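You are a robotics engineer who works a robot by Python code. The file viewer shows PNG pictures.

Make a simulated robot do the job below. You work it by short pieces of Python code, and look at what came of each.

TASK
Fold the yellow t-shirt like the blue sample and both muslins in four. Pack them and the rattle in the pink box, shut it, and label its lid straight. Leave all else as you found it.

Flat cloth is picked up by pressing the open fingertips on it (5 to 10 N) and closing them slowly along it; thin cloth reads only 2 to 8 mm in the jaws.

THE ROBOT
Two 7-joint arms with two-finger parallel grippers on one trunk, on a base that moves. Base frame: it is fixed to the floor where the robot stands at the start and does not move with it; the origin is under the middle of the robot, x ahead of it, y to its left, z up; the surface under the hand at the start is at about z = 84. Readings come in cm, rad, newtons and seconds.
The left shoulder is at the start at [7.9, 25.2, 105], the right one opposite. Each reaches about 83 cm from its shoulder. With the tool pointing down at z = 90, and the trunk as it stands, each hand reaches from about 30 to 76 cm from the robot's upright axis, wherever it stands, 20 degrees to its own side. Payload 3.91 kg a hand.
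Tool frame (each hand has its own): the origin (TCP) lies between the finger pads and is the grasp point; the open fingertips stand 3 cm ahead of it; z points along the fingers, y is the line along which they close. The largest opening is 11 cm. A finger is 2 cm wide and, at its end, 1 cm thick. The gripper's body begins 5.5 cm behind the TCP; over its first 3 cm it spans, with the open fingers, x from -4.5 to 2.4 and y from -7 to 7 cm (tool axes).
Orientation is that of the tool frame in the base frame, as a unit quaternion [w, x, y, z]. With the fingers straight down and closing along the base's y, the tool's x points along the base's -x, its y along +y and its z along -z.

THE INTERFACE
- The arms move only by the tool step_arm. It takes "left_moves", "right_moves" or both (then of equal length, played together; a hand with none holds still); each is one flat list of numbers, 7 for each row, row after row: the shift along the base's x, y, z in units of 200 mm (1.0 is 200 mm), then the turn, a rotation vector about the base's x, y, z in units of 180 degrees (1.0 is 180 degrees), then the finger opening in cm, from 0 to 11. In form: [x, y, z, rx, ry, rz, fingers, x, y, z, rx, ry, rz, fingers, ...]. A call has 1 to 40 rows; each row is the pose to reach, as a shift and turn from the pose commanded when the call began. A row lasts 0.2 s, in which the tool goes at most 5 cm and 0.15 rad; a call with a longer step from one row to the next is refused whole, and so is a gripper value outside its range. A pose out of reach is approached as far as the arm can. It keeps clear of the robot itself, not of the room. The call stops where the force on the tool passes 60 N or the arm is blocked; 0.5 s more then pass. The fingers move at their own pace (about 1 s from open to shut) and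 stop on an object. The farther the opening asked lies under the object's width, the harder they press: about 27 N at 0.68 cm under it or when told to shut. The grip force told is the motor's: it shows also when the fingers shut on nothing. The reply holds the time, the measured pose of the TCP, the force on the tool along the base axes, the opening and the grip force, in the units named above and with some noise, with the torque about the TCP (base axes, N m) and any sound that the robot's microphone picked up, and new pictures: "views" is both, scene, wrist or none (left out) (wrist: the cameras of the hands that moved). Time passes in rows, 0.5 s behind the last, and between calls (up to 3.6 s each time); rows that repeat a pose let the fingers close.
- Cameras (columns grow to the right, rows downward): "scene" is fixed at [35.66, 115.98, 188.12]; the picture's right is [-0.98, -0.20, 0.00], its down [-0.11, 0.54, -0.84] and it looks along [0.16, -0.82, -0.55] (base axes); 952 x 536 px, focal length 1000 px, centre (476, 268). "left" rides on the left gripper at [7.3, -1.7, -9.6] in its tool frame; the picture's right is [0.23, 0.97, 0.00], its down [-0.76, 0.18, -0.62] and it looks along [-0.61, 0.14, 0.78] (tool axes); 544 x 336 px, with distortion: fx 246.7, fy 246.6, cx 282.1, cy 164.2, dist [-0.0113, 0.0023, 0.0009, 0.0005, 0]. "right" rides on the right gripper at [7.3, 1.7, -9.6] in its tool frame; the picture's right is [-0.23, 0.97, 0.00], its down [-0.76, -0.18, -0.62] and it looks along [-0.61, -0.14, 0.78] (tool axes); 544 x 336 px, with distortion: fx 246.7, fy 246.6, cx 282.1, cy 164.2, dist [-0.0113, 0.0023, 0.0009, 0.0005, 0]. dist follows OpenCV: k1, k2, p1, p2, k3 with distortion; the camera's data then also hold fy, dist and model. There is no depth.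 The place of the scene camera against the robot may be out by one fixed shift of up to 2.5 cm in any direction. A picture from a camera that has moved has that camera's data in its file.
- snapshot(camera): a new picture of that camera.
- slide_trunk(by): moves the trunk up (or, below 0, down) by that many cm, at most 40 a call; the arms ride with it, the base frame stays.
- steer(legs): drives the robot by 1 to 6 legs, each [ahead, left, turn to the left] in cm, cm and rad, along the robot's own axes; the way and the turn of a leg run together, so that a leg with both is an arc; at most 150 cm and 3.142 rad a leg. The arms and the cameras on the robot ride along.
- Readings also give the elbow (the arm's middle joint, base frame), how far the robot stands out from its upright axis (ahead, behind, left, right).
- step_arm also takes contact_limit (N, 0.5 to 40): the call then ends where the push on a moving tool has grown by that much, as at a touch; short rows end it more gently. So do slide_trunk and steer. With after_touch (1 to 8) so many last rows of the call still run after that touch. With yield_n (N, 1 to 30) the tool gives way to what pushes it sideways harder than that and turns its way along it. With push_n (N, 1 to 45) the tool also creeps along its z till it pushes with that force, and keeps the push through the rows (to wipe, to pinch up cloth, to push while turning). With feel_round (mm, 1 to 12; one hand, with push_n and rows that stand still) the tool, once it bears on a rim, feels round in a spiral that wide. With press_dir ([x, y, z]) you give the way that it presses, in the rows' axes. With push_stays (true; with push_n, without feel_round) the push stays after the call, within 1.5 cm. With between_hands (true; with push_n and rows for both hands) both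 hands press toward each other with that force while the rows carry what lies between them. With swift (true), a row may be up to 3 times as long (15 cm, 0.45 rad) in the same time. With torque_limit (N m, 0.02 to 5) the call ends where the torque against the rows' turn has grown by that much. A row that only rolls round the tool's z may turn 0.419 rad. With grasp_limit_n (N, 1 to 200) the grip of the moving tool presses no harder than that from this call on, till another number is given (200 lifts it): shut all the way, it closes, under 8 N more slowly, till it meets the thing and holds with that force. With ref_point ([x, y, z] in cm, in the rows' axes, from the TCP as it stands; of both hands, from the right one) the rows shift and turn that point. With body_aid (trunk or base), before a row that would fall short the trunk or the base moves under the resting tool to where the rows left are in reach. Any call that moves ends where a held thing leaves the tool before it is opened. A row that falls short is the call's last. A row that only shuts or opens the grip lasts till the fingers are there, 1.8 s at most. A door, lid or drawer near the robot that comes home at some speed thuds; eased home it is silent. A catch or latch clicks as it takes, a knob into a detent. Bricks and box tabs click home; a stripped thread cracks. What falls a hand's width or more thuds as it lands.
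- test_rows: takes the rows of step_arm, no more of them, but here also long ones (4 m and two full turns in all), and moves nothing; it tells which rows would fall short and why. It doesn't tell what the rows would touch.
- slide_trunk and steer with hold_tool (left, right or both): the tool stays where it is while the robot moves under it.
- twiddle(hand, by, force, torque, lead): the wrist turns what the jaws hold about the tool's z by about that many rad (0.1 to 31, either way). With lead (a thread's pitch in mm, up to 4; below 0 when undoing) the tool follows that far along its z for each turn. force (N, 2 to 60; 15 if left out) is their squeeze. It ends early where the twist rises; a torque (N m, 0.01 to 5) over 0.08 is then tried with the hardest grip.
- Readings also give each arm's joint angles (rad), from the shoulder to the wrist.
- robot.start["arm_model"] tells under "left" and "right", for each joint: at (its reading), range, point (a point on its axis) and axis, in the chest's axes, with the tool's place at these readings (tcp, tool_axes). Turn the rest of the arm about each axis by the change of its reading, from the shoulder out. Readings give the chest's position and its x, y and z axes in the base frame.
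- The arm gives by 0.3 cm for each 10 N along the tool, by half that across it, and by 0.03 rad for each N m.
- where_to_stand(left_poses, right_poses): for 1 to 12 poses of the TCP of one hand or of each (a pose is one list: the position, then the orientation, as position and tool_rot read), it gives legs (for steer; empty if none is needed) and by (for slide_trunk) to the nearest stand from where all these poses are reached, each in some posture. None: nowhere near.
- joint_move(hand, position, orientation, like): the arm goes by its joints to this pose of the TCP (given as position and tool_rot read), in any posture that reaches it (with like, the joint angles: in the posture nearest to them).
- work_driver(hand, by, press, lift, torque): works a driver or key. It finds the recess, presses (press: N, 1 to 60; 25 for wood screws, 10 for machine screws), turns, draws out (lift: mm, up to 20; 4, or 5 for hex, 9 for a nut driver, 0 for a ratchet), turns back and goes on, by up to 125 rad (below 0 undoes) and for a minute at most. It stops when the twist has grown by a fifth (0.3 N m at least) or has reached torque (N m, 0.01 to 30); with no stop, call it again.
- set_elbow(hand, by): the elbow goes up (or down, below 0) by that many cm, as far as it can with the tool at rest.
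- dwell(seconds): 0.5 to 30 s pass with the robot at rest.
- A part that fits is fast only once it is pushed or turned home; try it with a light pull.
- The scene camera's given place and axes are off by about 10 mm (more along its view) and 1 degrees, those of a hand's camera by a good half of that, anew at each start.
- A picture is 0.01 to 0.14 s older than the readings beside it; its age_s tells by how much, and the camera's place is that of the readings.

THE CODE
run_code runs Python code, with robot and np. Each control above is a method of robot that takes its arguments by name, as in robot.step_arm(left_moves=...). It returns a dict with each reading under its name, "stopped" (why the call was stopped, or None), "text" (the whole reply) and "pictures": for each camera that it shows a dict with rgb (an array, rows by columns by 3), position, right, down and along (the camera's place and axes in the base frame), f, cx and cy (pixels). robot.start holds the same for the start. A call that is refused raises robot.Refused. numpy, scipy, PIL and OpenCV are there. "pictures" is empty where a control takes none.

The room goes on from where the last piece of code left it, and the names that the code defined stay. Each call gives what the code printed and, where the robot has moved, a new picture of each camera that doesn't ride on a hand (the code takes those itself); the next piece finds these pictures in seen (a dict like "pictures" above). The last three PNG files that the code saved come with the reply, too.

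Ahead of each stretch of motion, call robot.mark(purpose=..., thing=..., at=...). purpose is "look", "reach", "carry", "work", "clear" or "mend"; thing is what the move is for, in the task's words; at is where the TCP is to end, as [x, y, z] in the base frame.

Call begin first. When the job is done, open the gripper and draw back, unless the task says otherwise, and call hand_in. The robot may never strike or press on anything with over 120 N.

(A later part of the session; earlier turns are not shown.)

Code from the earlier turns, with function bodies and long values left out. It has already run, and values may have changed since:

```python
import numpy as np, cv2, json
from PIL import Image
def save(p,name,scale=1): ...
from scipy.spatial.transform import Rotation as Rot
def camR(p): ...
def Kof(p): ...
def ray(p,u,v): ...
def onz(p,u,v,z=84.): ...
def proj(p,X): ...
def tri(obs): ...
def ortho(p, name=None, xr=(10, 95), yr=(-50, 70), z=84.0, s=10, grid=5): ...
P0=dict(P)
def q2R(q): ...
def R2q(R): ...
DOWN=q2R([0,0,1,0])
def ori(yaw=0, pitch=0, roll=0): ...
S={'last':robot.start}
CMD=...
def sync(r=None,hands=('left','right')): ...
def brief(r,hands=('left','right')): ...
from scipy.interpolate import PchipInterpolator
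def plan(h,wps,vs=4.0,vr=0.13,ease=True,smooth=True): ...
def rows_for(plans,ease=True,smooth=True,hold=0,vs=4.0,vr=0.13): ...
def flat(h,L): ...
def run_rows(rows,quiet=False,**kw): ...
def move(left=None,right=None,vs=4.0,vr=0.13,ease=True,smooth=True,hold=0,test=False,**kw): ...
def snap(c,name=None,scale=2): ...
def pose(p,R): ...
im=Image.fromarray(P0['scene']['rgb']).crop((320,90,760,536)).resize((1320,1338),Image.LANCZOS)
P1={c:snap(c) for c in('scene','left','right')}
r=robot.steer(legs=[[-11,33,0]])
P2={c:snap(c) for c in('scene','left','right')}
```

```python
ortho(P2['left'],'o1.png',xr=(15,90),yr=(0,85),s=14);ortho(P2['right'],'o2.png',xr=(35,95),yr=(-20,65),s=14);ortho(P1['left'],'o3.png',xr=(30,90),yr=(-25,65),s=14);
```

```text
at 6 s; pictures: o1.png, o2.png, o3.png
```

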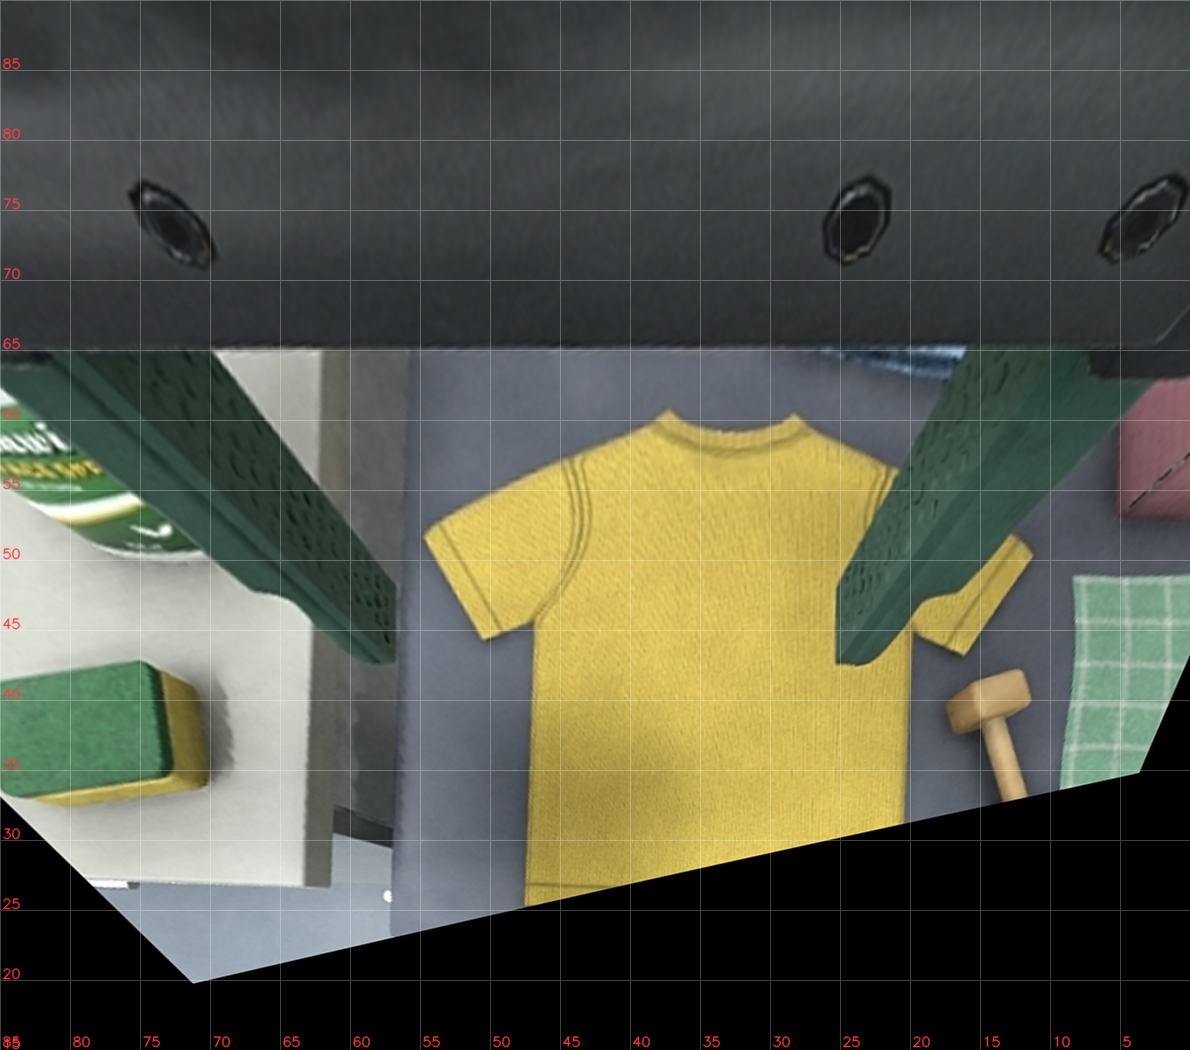

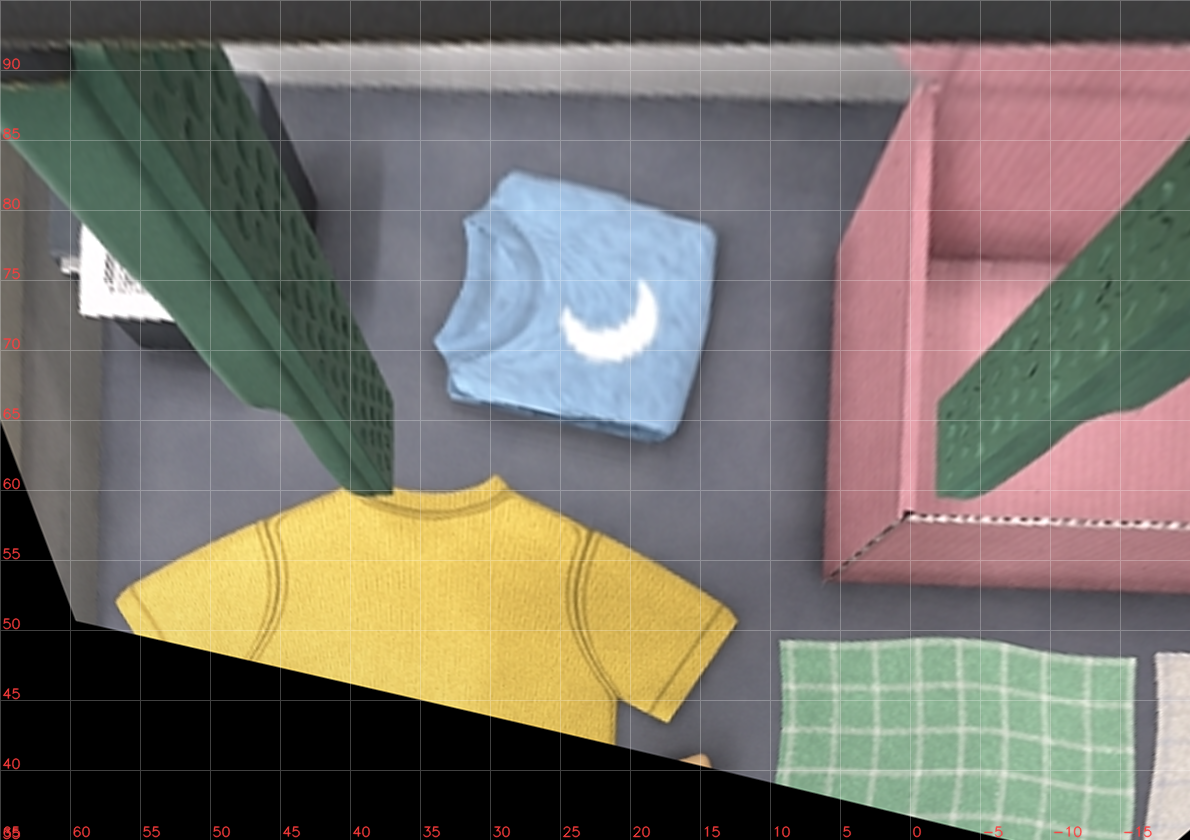

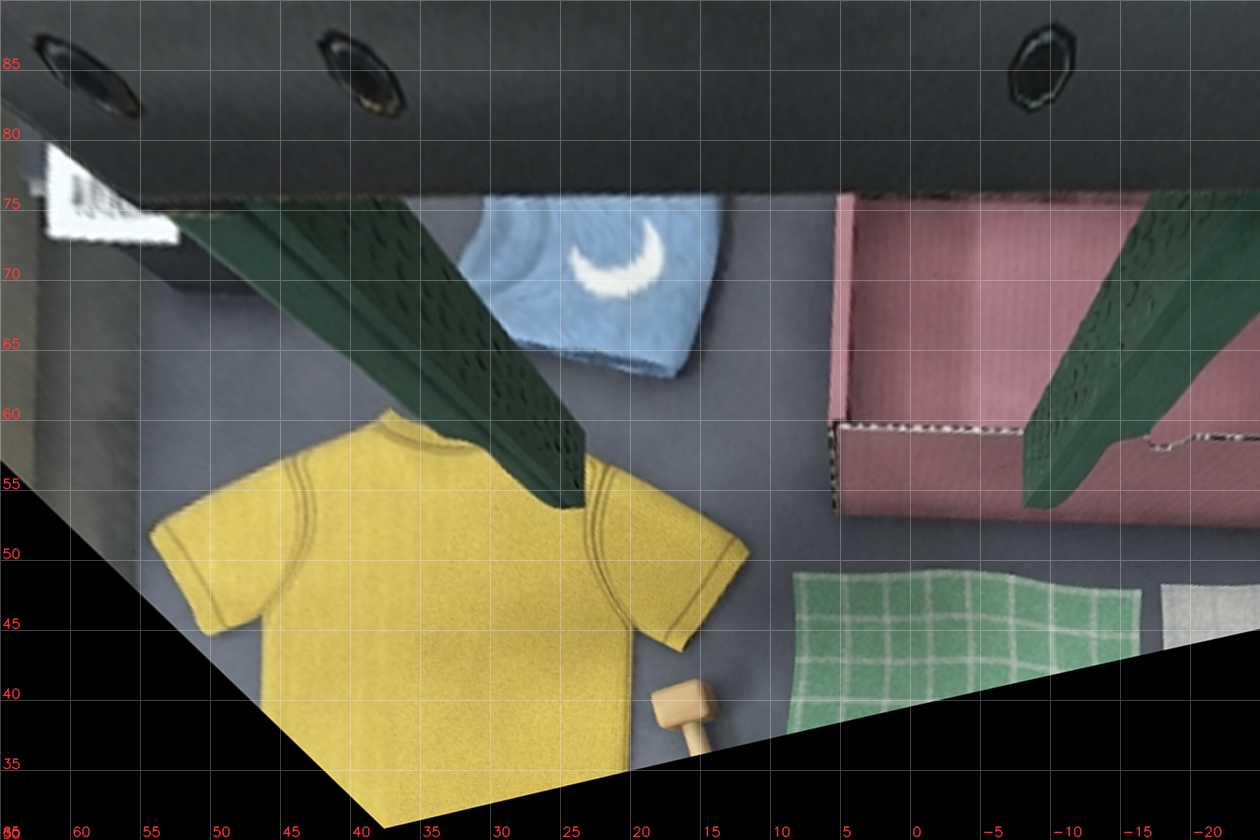

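```python
def crop(p,box,sc=6,pts=None,name=None,tick=10):
    x0,y0,x1,y1=box
    im=cv2.resize(np.ascontiguousarray(p['rgb'][y0:y1,x0:x1]),None,fx=sc,fy=sc,interpolation=cv2.INTER_CUBIC)
    for u in range((x0//tick+1)*tick,x1,tick):
        c=int((u-x0+.5)*sc);cv2.line(im,(c,0),(c,8),(255,0,0),1);cv2.putText(im,str(u),(c-12,20),0,.38,(255,0,0),1,cv2.LINE_AA)
    for v in range((y0//tick+1)*tick,y1,tick):
        c=int((v-y0+.5)*sc);cv2.line(im,(0,c),(8,c),(255,0,0),1);cv2.putText(im,str(v),(10,c+4),0,.38,(255,0,0),1,cv2.LINE_AA)
    if pts is not None:
        for u,v in pts:
            cv2.drawMarker(im,(int((u-x0+.5)*sc),int((v-y0+.5)*sc)),(255,0,255),cv2.MARKER_CROSS,10,1)
    if name: Image.fromarray(im).save(name)
    return im
r=S['last']
for h in('left','right'):
    R=q2R(r[h+'_tool_rot']);t=np.array(r[h+'_position'])
    p=P2[h]
    print(h,'cam in tool',R.inv().apply(p['position']-t),np.round(R.inv().apply(camR(p)),3))
    pts=[t+R.apply([x,y,3]) for x in(-1,1) for y in(-6.5,-5.5,5.5,6.5)]
    uv=proj(p,pts);print(np.round(uv,1))
    a=crop(p,(110,70,210,180),7,uv);b=crop(p,(335,70,435,180),7,uv)
    Image.fromarray(np.hstack([a,b])).save(h+'f.png')
```

```text
left cam in tool [ 7.18407319 -1.73914472 -9.64108749] [[ 0.227  0.974 -0.   ]
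 [-0.761  0.178 -0.624]
 [-0.607  0.142  0.782]]
[[169.4 120.9]
 [187.2 124.3]
 [362.6 158.5]
 [376.9 161.3]
 [167.6  88.1]
 [187.   92.1]
 [376.9 132.5]
 [392.1 135.7]]
right cam in tool [ 7.30211214  1.73142399 -9.6217841 ] [[-0.225  0.974  0.001]
 [-0.761 -0.175 -0.625]
 [-0.608 -0.141  0.781]]
[[188.1 162.4]
 [202.2 159.6]
 [377.2 126.2]
 [395.  122.8]
 [173.  137. ]
 [188.2 133.8]
 [377.5  94.2]
 [396.9  90.2]]
at 6 s; pictures: leftf.png, rightf.png
```

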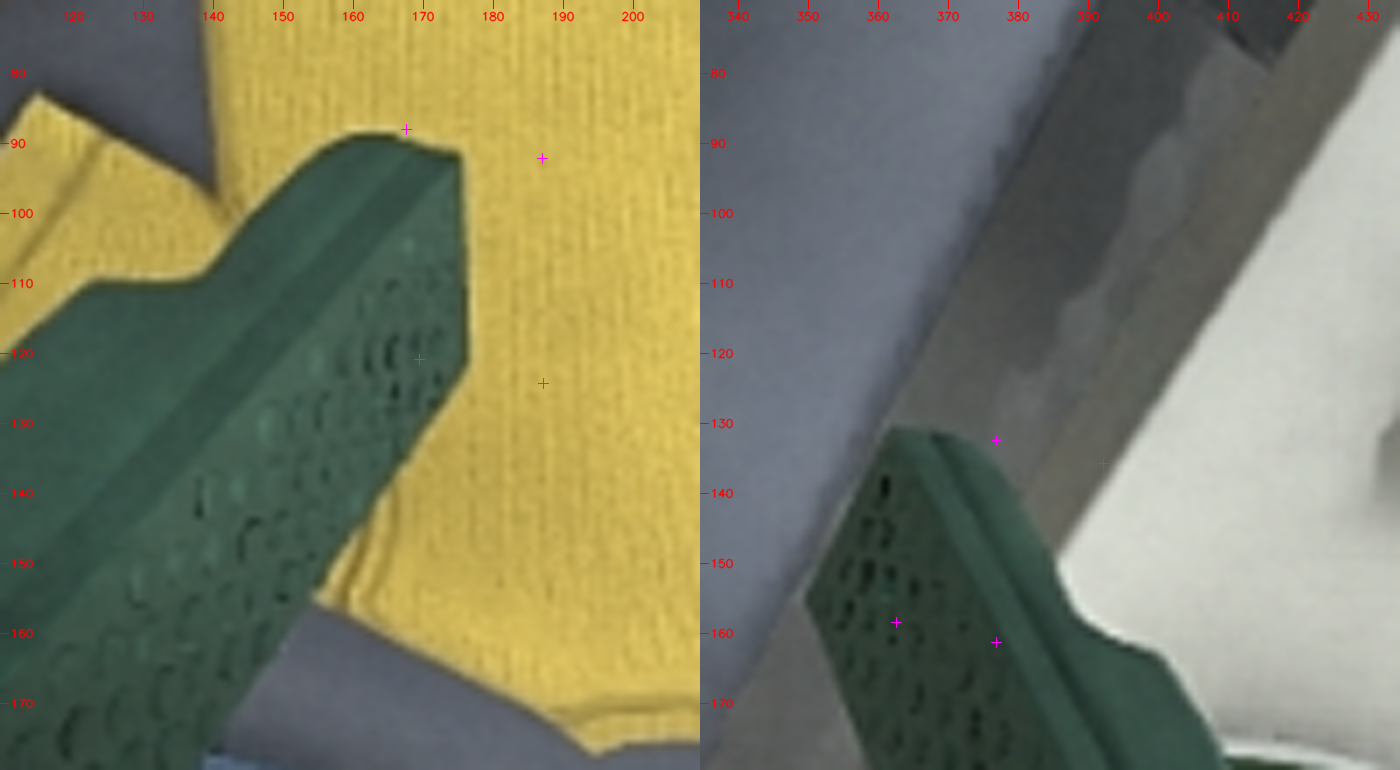

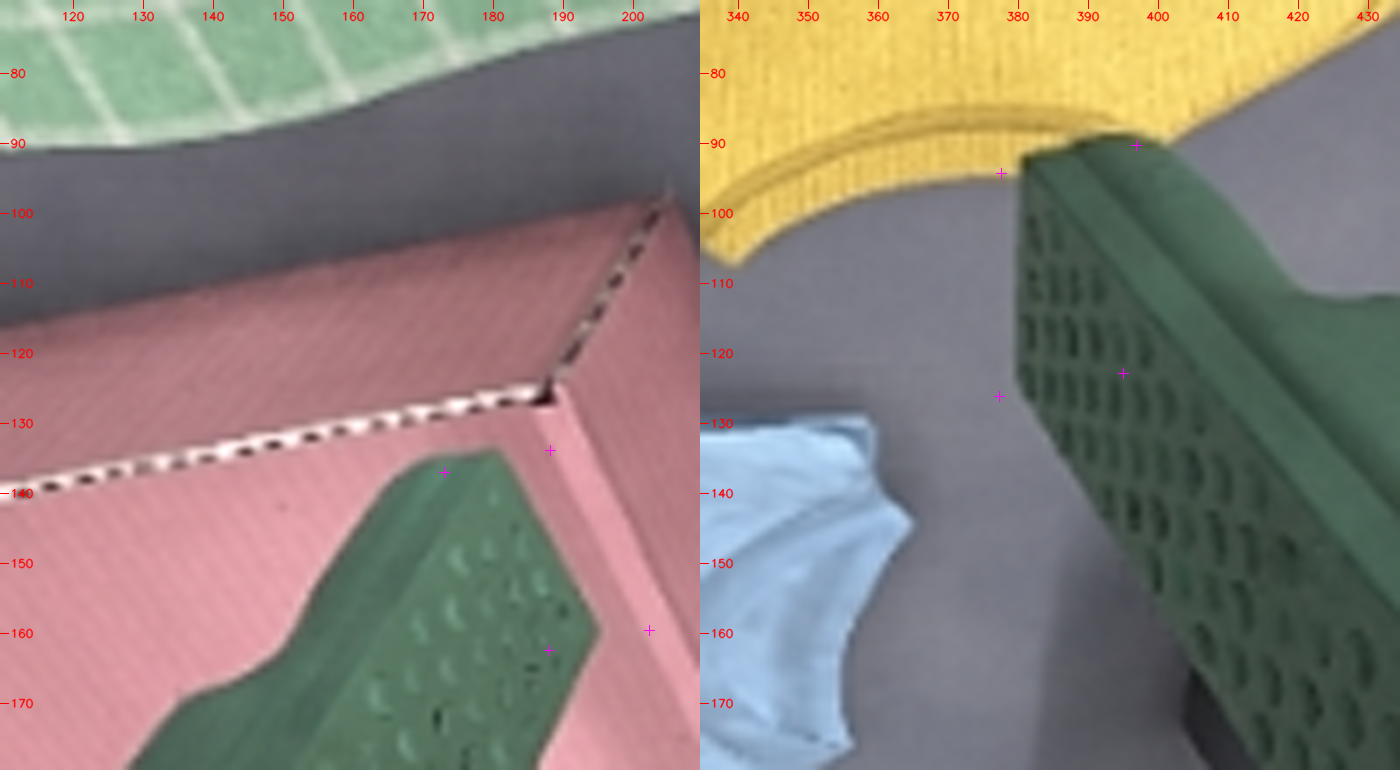

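```python
def patch(p,X,half,s=10):
    return ortho(p,None,(X[0]-half,X[0]+half),(X[1]-half,X[1]+half),X[2],s,0)
def prep(im):
    im=im.astype(np.float32);im=cv2.GaussianBlur(im,(0,0),1.0);return im
def match(pa,Xa,pb,Xb,half=1.5,search=2.5,s=10):
    T=prep(patch(pa,Xa,half,s));I=prep(patch(pb,Xb,half+search,s))
    m=cv2.matchTemplate(I,T,cv2.TM_CCOEFF_NORMED);_,mx,_,(c,r_)=cv2.minMaxLoc(m)
    dr=r_-search*s;dc=c-search*s
    X=np.array([Xb[0]-dr/s,Xb[1]-dc/s,Xb[2]]);return X,mx
V={'s0':(P0['scene'],'scene'),'s2':(P2['scene'],'scene'),'l0':(P0['left'],'left'),'l1':(P1['left'],'left'),'l2':(P2['left'],'left'),'r0':(P0['right'],'right'),'r1':(P1['right'],'right'),'r2':(P2['right'],'right')}
ortho(P2['scene'],'o1.png',xr=(15,90),yr=(-45,35),s=14);ortho(P1['right'],'o2.png',xr=(40,95),yr=(-50,40),s=14);
```

```text
at 6 s; pictures: o1.png, o2.png
```

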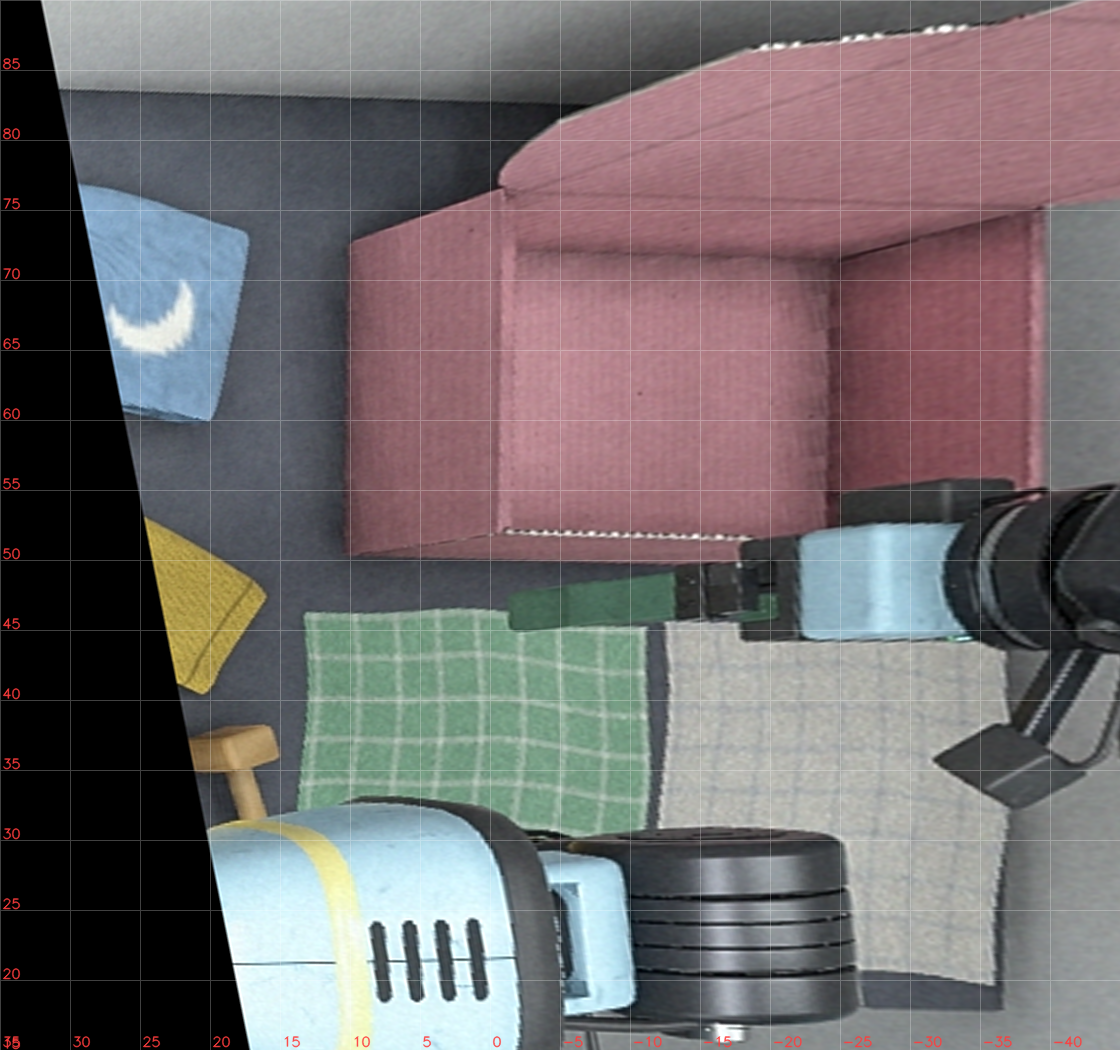

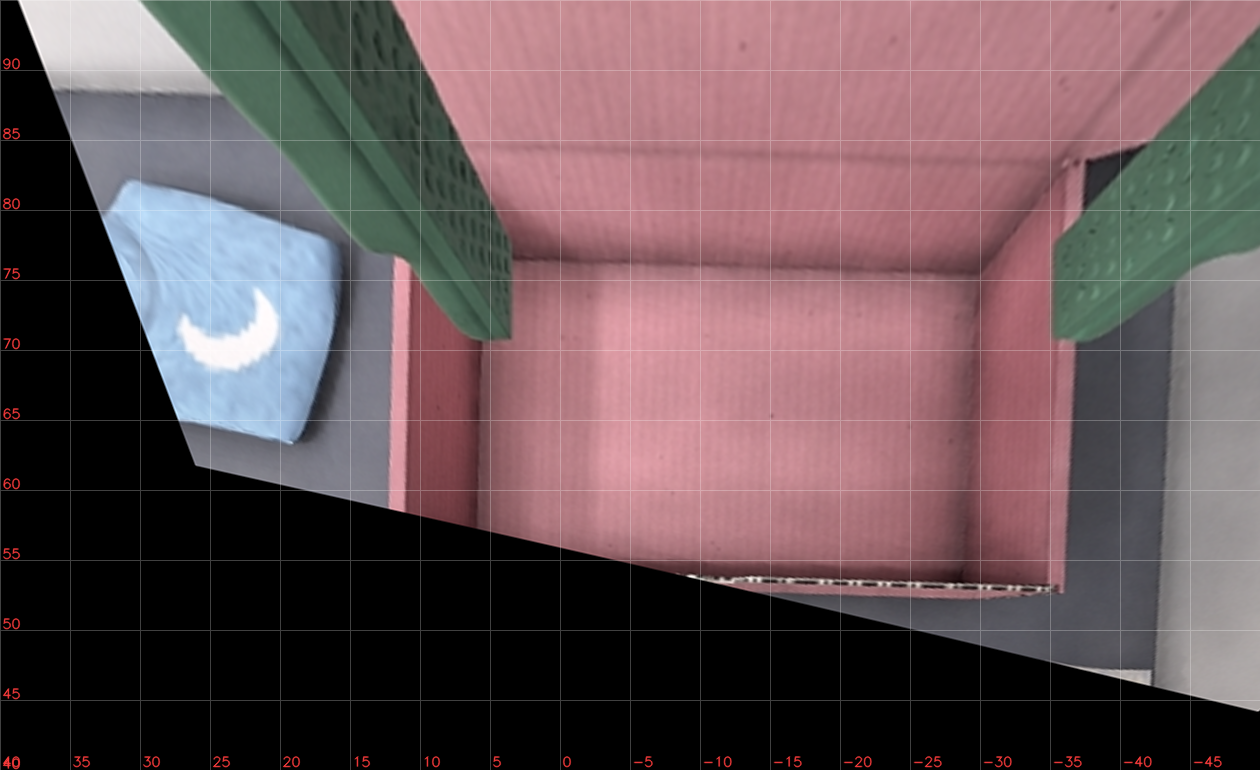

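```python
from scipy.optimize import least_squares
OR={'l2':(90,85,14),'r2':(95,65,14),'l1':(90,65,14),'s2':(90,35,14),'r1':(95,40,14),'l0':(95,70,10),'r0':(95,70,10),'s0':(95,70,10)}
RAW={'A':dict(l2=(1073,576),r2=(780,640),l1=(793,572),s2=(305,613),l0=(615,463)),
'B':dict(r2=(1136,658),l1=(1141,590),s2=(646,627),l0=(860,476)),
'C':dict(r2=(1156,653),l1=(1161,585),l0=(875,471)),
'D':dict(l2=(1033,555),r2=(738,622),l1=(750,552),s2=(266,597),l0=(584,449)),
'E':dict(l2=(964,655),r2=(669,722),l1=(683,652),s2=(205,694),l0=(535,518)),
'G':dict(l2=(795,413),r2=(498,475)),
'H':dict(l2=(669,409),l1=(389,408),l0=(331,348)),
'I':dict(l2=(424,536),r2=(116,602),l1=(149,533)),
'J':dict(l2=(484,640),l1=(209,636)),
'b_nlb':dict(r2=(826,583),l1=(836,515),s2=(349,555),l0=(642,421)),
'b_nlt':dict(r2=(908,516),l1=(832,426),s2=(502,532)),
'm1':dict(r2=(642,280),l1=(648,219),s2=(186,281),r1=(258,288)),
'm2':dict(r2=(563,304),l1=(571,246),s2=(111,305),r1=(181,317)),
'b_dot':dict(s2=(640,394),r1=(772,415),r0=(851,299)),
'b_frb':dict(s2=(836,260),r1=(978,273),r0=(1000,196)),
'b_nrt':dict(r1=(1062,591),r0=(1101,421),s0=(1092,440)),
'b_frt':dict(r1=(1075,160),s2=(1040,210)),
'b_flt':dict(r2=(928,85),s2=(505,190))}
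def o2px(v,c,r_):
    x0,y0,s=OR[v];return proj(V[v][0],[x0-r_/s,y0-c/s,84.])[0]
OBS=[(k,v,o2px(v,*cr)) for k,d in RAW.items() for v,cr in d.items()]
PLANE=set('ABCDEGHIJ')
NOM={'left':(np.array([7.27,-1.71,-9.62]),np.array([[.227,.974,0],[-.761,.177,-.624],[-.608,.142,.781]])),
     'right':(np.array([7.27,1.71,-9.62]),np.array([[-.227,.974,0],[-.761,-.177,-.624],[-.608,-.142,.781]]))}
FING={'left':[((1,-5.5,3),(175.5,91.5)),((-1,-5.5,3),(176.5,121.5)),((1,5.5,3),(362,130.5)),((-1,5.5,3),(349.5,155))],
      'right':[((1,-5.5,3),(180.5,133.7)),((-1,-5.5,3),(195.2,159.8)),((1,5.5,3),(380.7,92)),((-1,5.5,3),(379.7,124))]}
def adj(p,d,w=None):
    # d: shift and rotvec in the camera's own axes; w: extra in base axes
    q=dict(p);M=camR(p);U,_,Vt=np.linalg.svd(M);M=U@Vt
    pos=np.array(p['position'],float)+M.T@d[:3];M=Rot.from_rotvec(d[3:]).as_matrix().T@M
    if w is not None: pos=pos+w[:3];M=M@Rot.from_rotvec(w[3:]).as_matrix().T
    q['position']=pos;q['right'],q['down'],q['along']=M;return q
def toolcam(h):
    q=dict(P2[h]);q['position']=NOM[h][0];q['right'],q['down'],q['along']=NOM[h][1];return q
KNOWN=[('s0',np.array([57.05,-11.27+6.3,100.51]),o2px('s0',926,370)),('s2',np.array([45.74,22.21+6.3,113.54]),o2px('s2',509,611))]
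def bundle():
    names=sorted(set(k for k,_,_ in OBS));hv=[v for v in V if V[v][1]!='scene']
    X0=np.array([tri([(V[v][0],*uv) for k2,v,uv in OBS if k2==k])[0] for k in names])
    def un(x):
        D={c:x[6*i:6*i+6] for i,c in enumerate(('scene','left','right'))};zt=x[18]
        W={v:x[19+6*i:25+6*i] for i,v in enumerate(hv)};X=dict(zip(names,x[19+6*len(hv):].reshape(-1,3)));return D,zt,W,X
    def res(x):
        D,zt,W,X=un(x);cams={v:adj(V[v][0],D[V[v][1]],W.get(v)) for v in V};o=[]
        for k,v,uv in OBS:o+=list((proj(cams[v],X[k])[0]-uv)/0.8)
        for v,Xk,uv in KNOWN:o+=list((proj(cams[v],Xk)[0]-uv)/3.)
        for h in FING:
            q=adj(toolcam(h),D[h])
            for Xk,uv in FING[h]:o+=list((proj(q,Xk)[0]-uv)/1.2)
            o+=list(D[h][:3]/.4)+list(D[h][3:]/.008)
        o+=list(D['scene'][:3]/2.)+list(D['scene'][3:]/.015)
        for v in hv:o+=list(W[v][:3]/.2)+list(W[v][3:]/.004)
        for k in names:
            if k in PLANE:o.append((X[k][2]-zt)/.08)
        o.append((zt-ZT[0])/ZT[1]);return np.array(o)
    x0=np.concatenate([np.zeros(18),[84.],np.zeros(6*len(hv)),X0.ravel()])
    s=least_squares(res,x0,loss='soft_l1',x_scale='jac');D,zt,W,X=un(s.x)
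    print('cost',s.cost,'zt',zt)
    for c in D:print(c,np.round(D[c][:3],2),np.round(np.degrees(D[c][3:]),2))
    for v in W:print(v,np.round(W[v][:3],2),np.round(np.degrees(W[v][3:]),2))
    for k in names:print(k,np.round(X[k],2))
    print(np.round(s.fun[:2*len(OBS)+2*len(KNOWN)+16],1))
    return D,zt,W,X
ZT=(84.2,1.)
CAL,zt,WV,XP=bundle()
def cal(p,c): return adj(p,CAL[c])
```

```text
cost 18.419357953910094 zt 84.14898042080675
scene [-1.32 -0.9   0.62] [ 0.82 -0.17  0.93]
left [ 0.57  0.19 -0.29] [-0.19  0.53 -0.11]
right [0.22 0.03 0.73] [ 0.47 -0.17 -0.22]
l0 [ 0.16 -0.08  0.07] [-0.03 -0.16  0.05]
l1 [-0.01  0.11 -0.05] [0.01 0.03 0.  ]
l2 [ 0.    0.08 -0.06] [0.06 0.06 0.08]
r0 [-0.   -0.08  0.17] [-0.09 -0.03  0.  ]
r1 [-0.08 -0.   -0.1 ] [ 0.    0.1  -0.08]
r2 [-0.08 -0.01 -0.01] [-0.01  0.11  0.03]
A [49.08  9.41 84.05]
B [ 47.86 -15.49  84.13]
C [ 48.28 -16.93  84.15]
D [50.36 12.46 84.17]
E [43.28 17.27 84.2 ]
G [60.55 29.36 84.14]
H [60.71 38.53 84.16]
I [51.64 55.99 84.16]
J [44.22 51.6  84.15]
b_dot [ 64.84 -14.98  84.55]
b_flt [75.98  5.33 93.87]
b_frb [ 74.36 -28.98  85.04]
b_frt [ 74.18 -29.14  94.86]
b_nlb [53.13  6.46 84.32]
b_nlt [53.16  6.37 94.06]
b_nrt [ 52.08 -28.94  94.37]
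m1 [72.71 19.42 85.86]
m2 [71.01 24.75 85.72]
[-0.3  0.3 -0.9 -0.1  0.2 -0.2  0.1 -0.7  1.1  0.6 -0.1 -0.2  0.2 -0.4
  0.4 -0.2 -0.1  0.8 -0.1  0.3 -0.   0.1  0.1 -0.2  0.3 -0.3 -0.3  0.3
  0.  -0.9 -1.1 -0.3  0.2 -0.1  0.1  0.3 -0.5 -0.3  0.2  0.2 -0.7  0.8
 -0.4 -0.6 -0.4 -0.1  0.4  0.1  0.6 -0.4 -0.5 -0.4 -0.   0.4  0.  -0.1
  0.2  0.1 -0.2 -0.2 -0.   0.1  0.  -0.1  0.6  0.6  1.   0.4  0.9  0.1
 -1.1 -0.3  0.8 -0.6 -0.6  0.5  0.4 -0.2 -0.3  0.6  0.2  0.3 -0.   0.2
 -0.2 -0.5 -0.2 -0.4 -0.1  0.4  0.3  0.2  0.1  0.5 -0.1 -0.  -0.1 -0.1
  0.   0.   0.2  0.3 -0.1  0.2  0.1  0.2  0.1 -0.1 -0.2  0.1 -0.2  0.3
  0.  -0.3 -0.2 -0.2  0.2 -0.4 -0.1 -0.3  0.2  0.4  0.1 -0.2 -0.  -1.1
 -0.1  0.3  0.3 -0.1 -0.2  0.7  1.4  0.5 -0.7 -0.4  1.2 -0.2  0.2 -0.4]
at 6 s; pictures: none, as the robot has not moved
```

```python
def snapc(c,name=None,scale=2): return cal(snap(c,name,scale),c)
a=ortho(cal(P2['right'],'right'),None,xr=(58,88),yr=(8,38),z=85.7,s=25)
b=ortho(cal(P2['scene'],'scene'),None,xr=(58,88),yr=(8,38),z=85.7,s=25)
Image.fromarray(np.hstack([a,b])).save('o1.png')
ortho(cal(P2['left'],'left'),'o2.png',xr=(18,66),yr=(5,62),z=84.15,s=20)
a=crop(P2['right'],(265,115,380,200),8);b=crop(P1['left'],(270,155,385,240),8)
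Image.fromarray(np.vstack([a,b])).save('o3.png')
```

```text
at 6 s; pictures: o1.png, o2.png, o3.png
```

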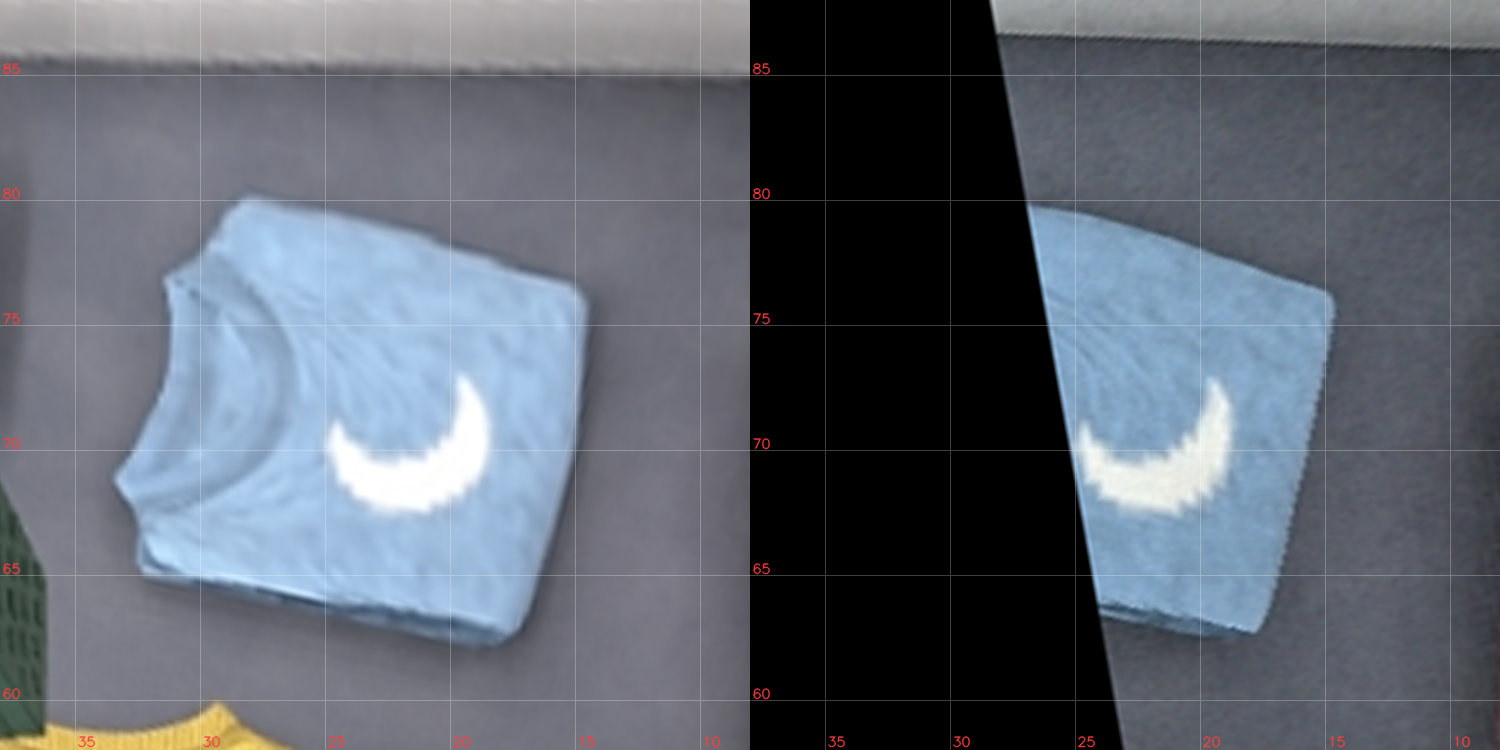

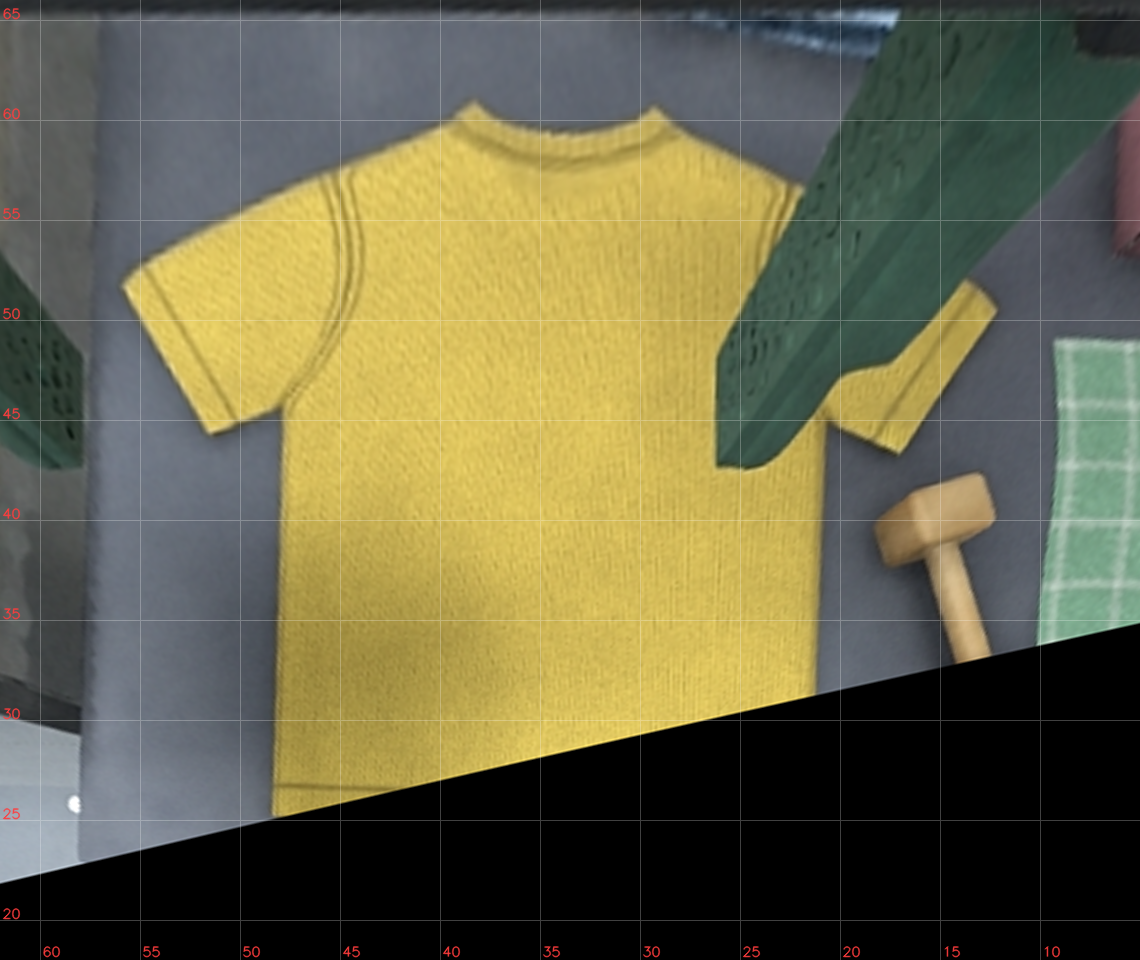

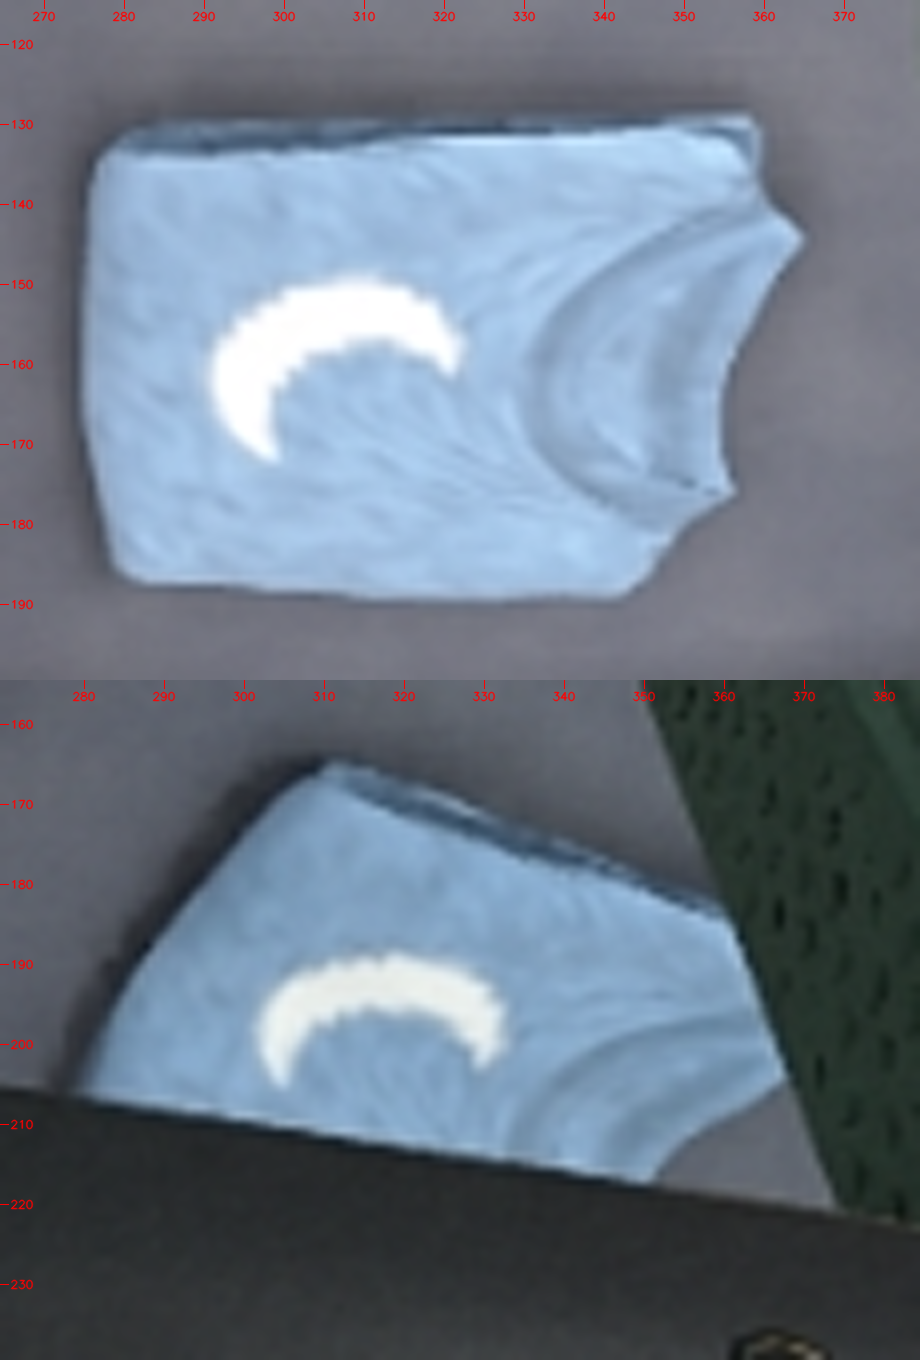

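```python
def tw(left=None,right=None):
    a={}
    for h,L in(('left',left),('right',right)):
        if L: a[h+'_moves']=flat(h,[(np.array(w[0],float),w[1],w[2] if len(w)>2 else 3) for w in L])
    r=robot.test_rows(**a);print(r['text']);return r
for T in(30,42):
    print('tilt',T)
    L=[((26.3,22.8,92),ori()),((26.3,22.8,87.2),ori()),((26.3,27.6,91),ori(0,0,-T/2)),((26.3,33,87.5),ori(0,0,-T))]
    R_=[((48.5,15,92),ori()),((48.5,15,87.2),ori()),((48.7,27,97),ori(0,0,-T/2)),((49,40,88),ori(0,0,-T))]
    tw(L,R_)
    L2=L+[((26.3,40,95),ori()),((26.5,47,87.2),ori()),((26.5,42,91),ori(0,0,T/2)),((26.5,36,87.5),ori(0,0,T))]
    R2=R_+[((49,47,95),ori()),((49.5,53,87.2),ori()),((49.5,41,97),ori(0,0,T/2)),((49.2,28,88),ori(0,0,T))]
    tw(L2,R2)
```

```text
tilt 30
right hand would fall short: row 4 (row 4: the arm would meet the robot's body; short by 9.0 cm and 0.157 rad; no clear posture reaches the last pose from here; it does with the base 14.1 cm ahead and 14.1 to the left; with body_aid the robot looks for a place from which the rows are in reach)
right hand would fall short: row 4, 5, 6, 7 (row 4: the arm would meet the robot's body; short by 9.0 cm and 0.157 rad; another posture of the arm reaches the last pose; with body_aid the robot looks for a place from which the rows are in reach)
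tilt 42
right hand would fall short: row 4 (row 4: the arm would meet the robot's body; short by 11.1 cm and 0.244 rad; no clear posture reaches the last pose from here; it does with the base 0.0 cm ahead and 20.0 to the left and the trunk moved by -15.0; with body_aid the robot looks for a place from which the rows are in reach)
right hand would fall short: row 4, 5, 6, 7 (row 4: the arm would meet the robot's body; short by 11.1 cm and 0.244 rad; another posture of the arm reaches the last pose; with body_aid the robot looks for a place from which the rows are in reach)
at 6 s; pictures: scene
```

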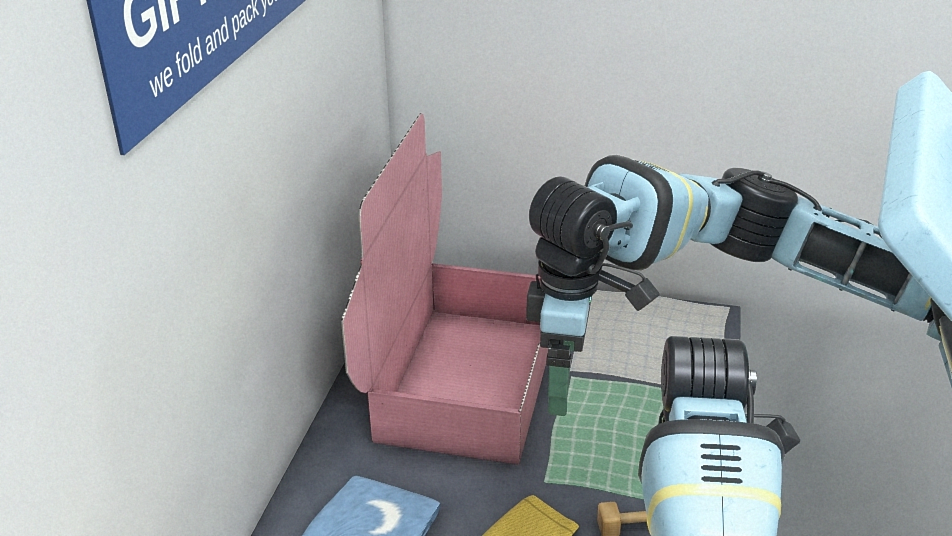

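```python
for T in(0,20,30,42):
    print('tilt',T)
    pre_l=[((40,42,105),ori()),((50,38,100),ori())]
    pre_r=[((36,15,108),ori()),((27,15,100),ori())]
    R_=pre_r+[((26.3,22.8,92),ori()),((26.3,22.8,87.2),ori()),((26.3,27.6,91),ori(0,0,-T/2)),((26.3,33,87.5),ori(0,0,-T))]
    L=pre_l+[((48.5,15,92),ori()),((48.5,15,87.2),ori()),((48.7,27,97),ori(0,0,-T/2)),((49,40,88),ori(0,0,-T))]
    tw(L,R_)
    L=[((26.3,22.8,92),ori()),((26.3,22.8,87.2),ori()),((26.3,27.6,91),ori(0,0,-T/2)),((26.3,33,87.5),ori(0,0,-T))]
    R_=[((48.5,15,92),ori()),((48.5,15,87.2),ori()),((48.7,27,97),ori(0,0,-T/2)),((49,40,88),ori(0,0,-T))]
    tw(L,R_)
    L2=[((26.3,40,95),ori()),((26.5,47,87.2),ori()),((26.5,42,91),ori(0,0,T/2)),((26.5,36,87.5),ori(0,0,T))]
    R2=[((49,30,100),ori()),((49.5,53,87.2),ori()),((49.5,41,97),ori(0,0,T/2)),((49.2,28,88),ori(0,0,T))]
    tw(L2,R2)
    L2=[((49,48,100),ori()),((49.5,53,87.2),ori()),((49.5,41,97),ori(0,0,T/2)),((49.2,28,88),ori(0,0,T))]
    R2=[((26.3,20,100),ori()),((26.5,47,87.2),ori()),((26.5,42,91),ori(0,0,T/2)),((26.5,36,87.5),ori(0,0,T))]
    tw(L2,R2)
```

```text
tilt 0
left hand would fall short: row 3, 4, 5 (row 3: the arm would meet the robot's body; short by 13.3 cm and 0.0 rad; another posture of the arm reaches the last pose; with body_aid the robot looks for a place from which the rows are in reach)
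right hand would fall short: row 4 (row 4: the arm would meet the robot's body; short by 1.5 cm and 0.0 rad; the last pose is in reach with the trunk moved by -5.0 cm; with body_aid the robot looks for a place from which the rows are in reach)
right hand would fall short: row 2, 3 (row 2: the arm would meet the robot's body; short by 15.5 cm and 0.0 rad; another posture of the arm reaches the last pose; with body_aid the robot looks for a place from which the rows are in reach)
left hand would fall short: row 4 (row 4: the arm would meet the robot's body; short by 0.7 cm and 0.0 rad; the last pose is in reach with the trunk moved by -35.0 cm; with body_aid the robot looks for a place from which the rows are in reach)
tilt 20
left hand would fall short: row 3, 4, 5 (row 3: the arm would meet the robot's body; short by 13.3 cm and 0.0 rad; another posture of the arm reaches the last pose; with body_aid the robot looks for a place from which the rows are in reach)
right hand would fall short: row 4 (row 4: the arm would meet the robot's body; short by 6.9 cm and 0.087 rad; no clear posture reaches the last pose from here; it does with the base 7.1 cm ahead and 7.1 to the left; it does with the tool turned by [0.367, -0.349, 0.122] rad about the base axes; with body_aid the robot looks for a place from which the rows are in reach)
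right hand would fall short: row 2, 3 (row 2: the arm would meet the robot's body; short by 15.5 cm and 0.0 rad; another posture of the arm reaches the last pose; with body_aid the robot looks for a place from which the rows are in reach)
left hand would fall short: row 4 (row 4: the arm would meet the robot's body; short by 6.6 cm and 0.087 rad; no clear posture reaches the last pose from here; it does with the base 7.1 cm ahead and -7.1 to the left; it does with the tool turned by [-0.367, -0.349, -0.122] rad about the base axes; with body_aid the robot looks for a place from which the rows are in reach)
tilt 30
left hand would fall short: row 3, 4, 5 (row 3: the arm would meet the robot's body; short by 13.3 cm and 0.0 rad; another posture of the arm reaches the last pose; with body_aid the robot looks for a place from which the rows are in reach)
right hand would fall short: row 4 (row 4: the arm would meet the robot's body; short by 9.0 cm and 0.157 rad; no clear posture reaches the last pose from here; it does with the base 14.1 cm ahead and 14.1 to the left; with body_aid the robot looks for a place from which the rows are in reach)
right hand would fall short: row 2, 3 (row 2: the arm would meet the robot's body; short by 15.5 cm and 0.0 rad; another posture of the arm reaches the last pose; with body_aid the robot looks for a place from which the rows are in reach)
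left hand would fall short: row 4 (row 4: the arm would meet the robot's body; short by 8.8 cm and 0.157 rad; no clear posture reaches the last pose from here; it does with the base 0.0 cm ahead and -10.0 to the left and the trunk moved by -30.0; with body_aid the robot looks for a place from which the rows are in reach)
tilt 42
left hand would fall short: row 3, 4, 5 (row 3: the arm would meet the robot's body; short by 13.3 cm and 0.0 rad; another posture of the arm reaches the last pose; with body_aid the robot looks for a place from which the rows are in reach)
right hand would fall short: row 4 (row 4: the arm would meet the robot's body; short by 11.1 cm and 0.244 rad; no clear posture reaches the last pose from here; it does with the base 0.0 cm ahead and 20.0 to the left and the trunk moved by -15.0; with body_aid the robot looks for a place from which the rows are in reach)
right hand would fall short: row 2, 3 (row 2: the arm would meet the robot's body; short by 15.5 cm and 0.0 rad; another posture of the arm reaches the last pose; with body_aid the robot looks for a place from which the rows are in reach)
left hand would fall short: row 4 (row 4: the arm is stretched; short by 10.9 cm and 0.262 rad; no clear posture reaches the last pose from here; it does with the base 14.1 cm ahead and -14.1 to the left; with body_aid the robot looks for a place from which the rows are in reach)
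at 6 s; pictures: scene
```

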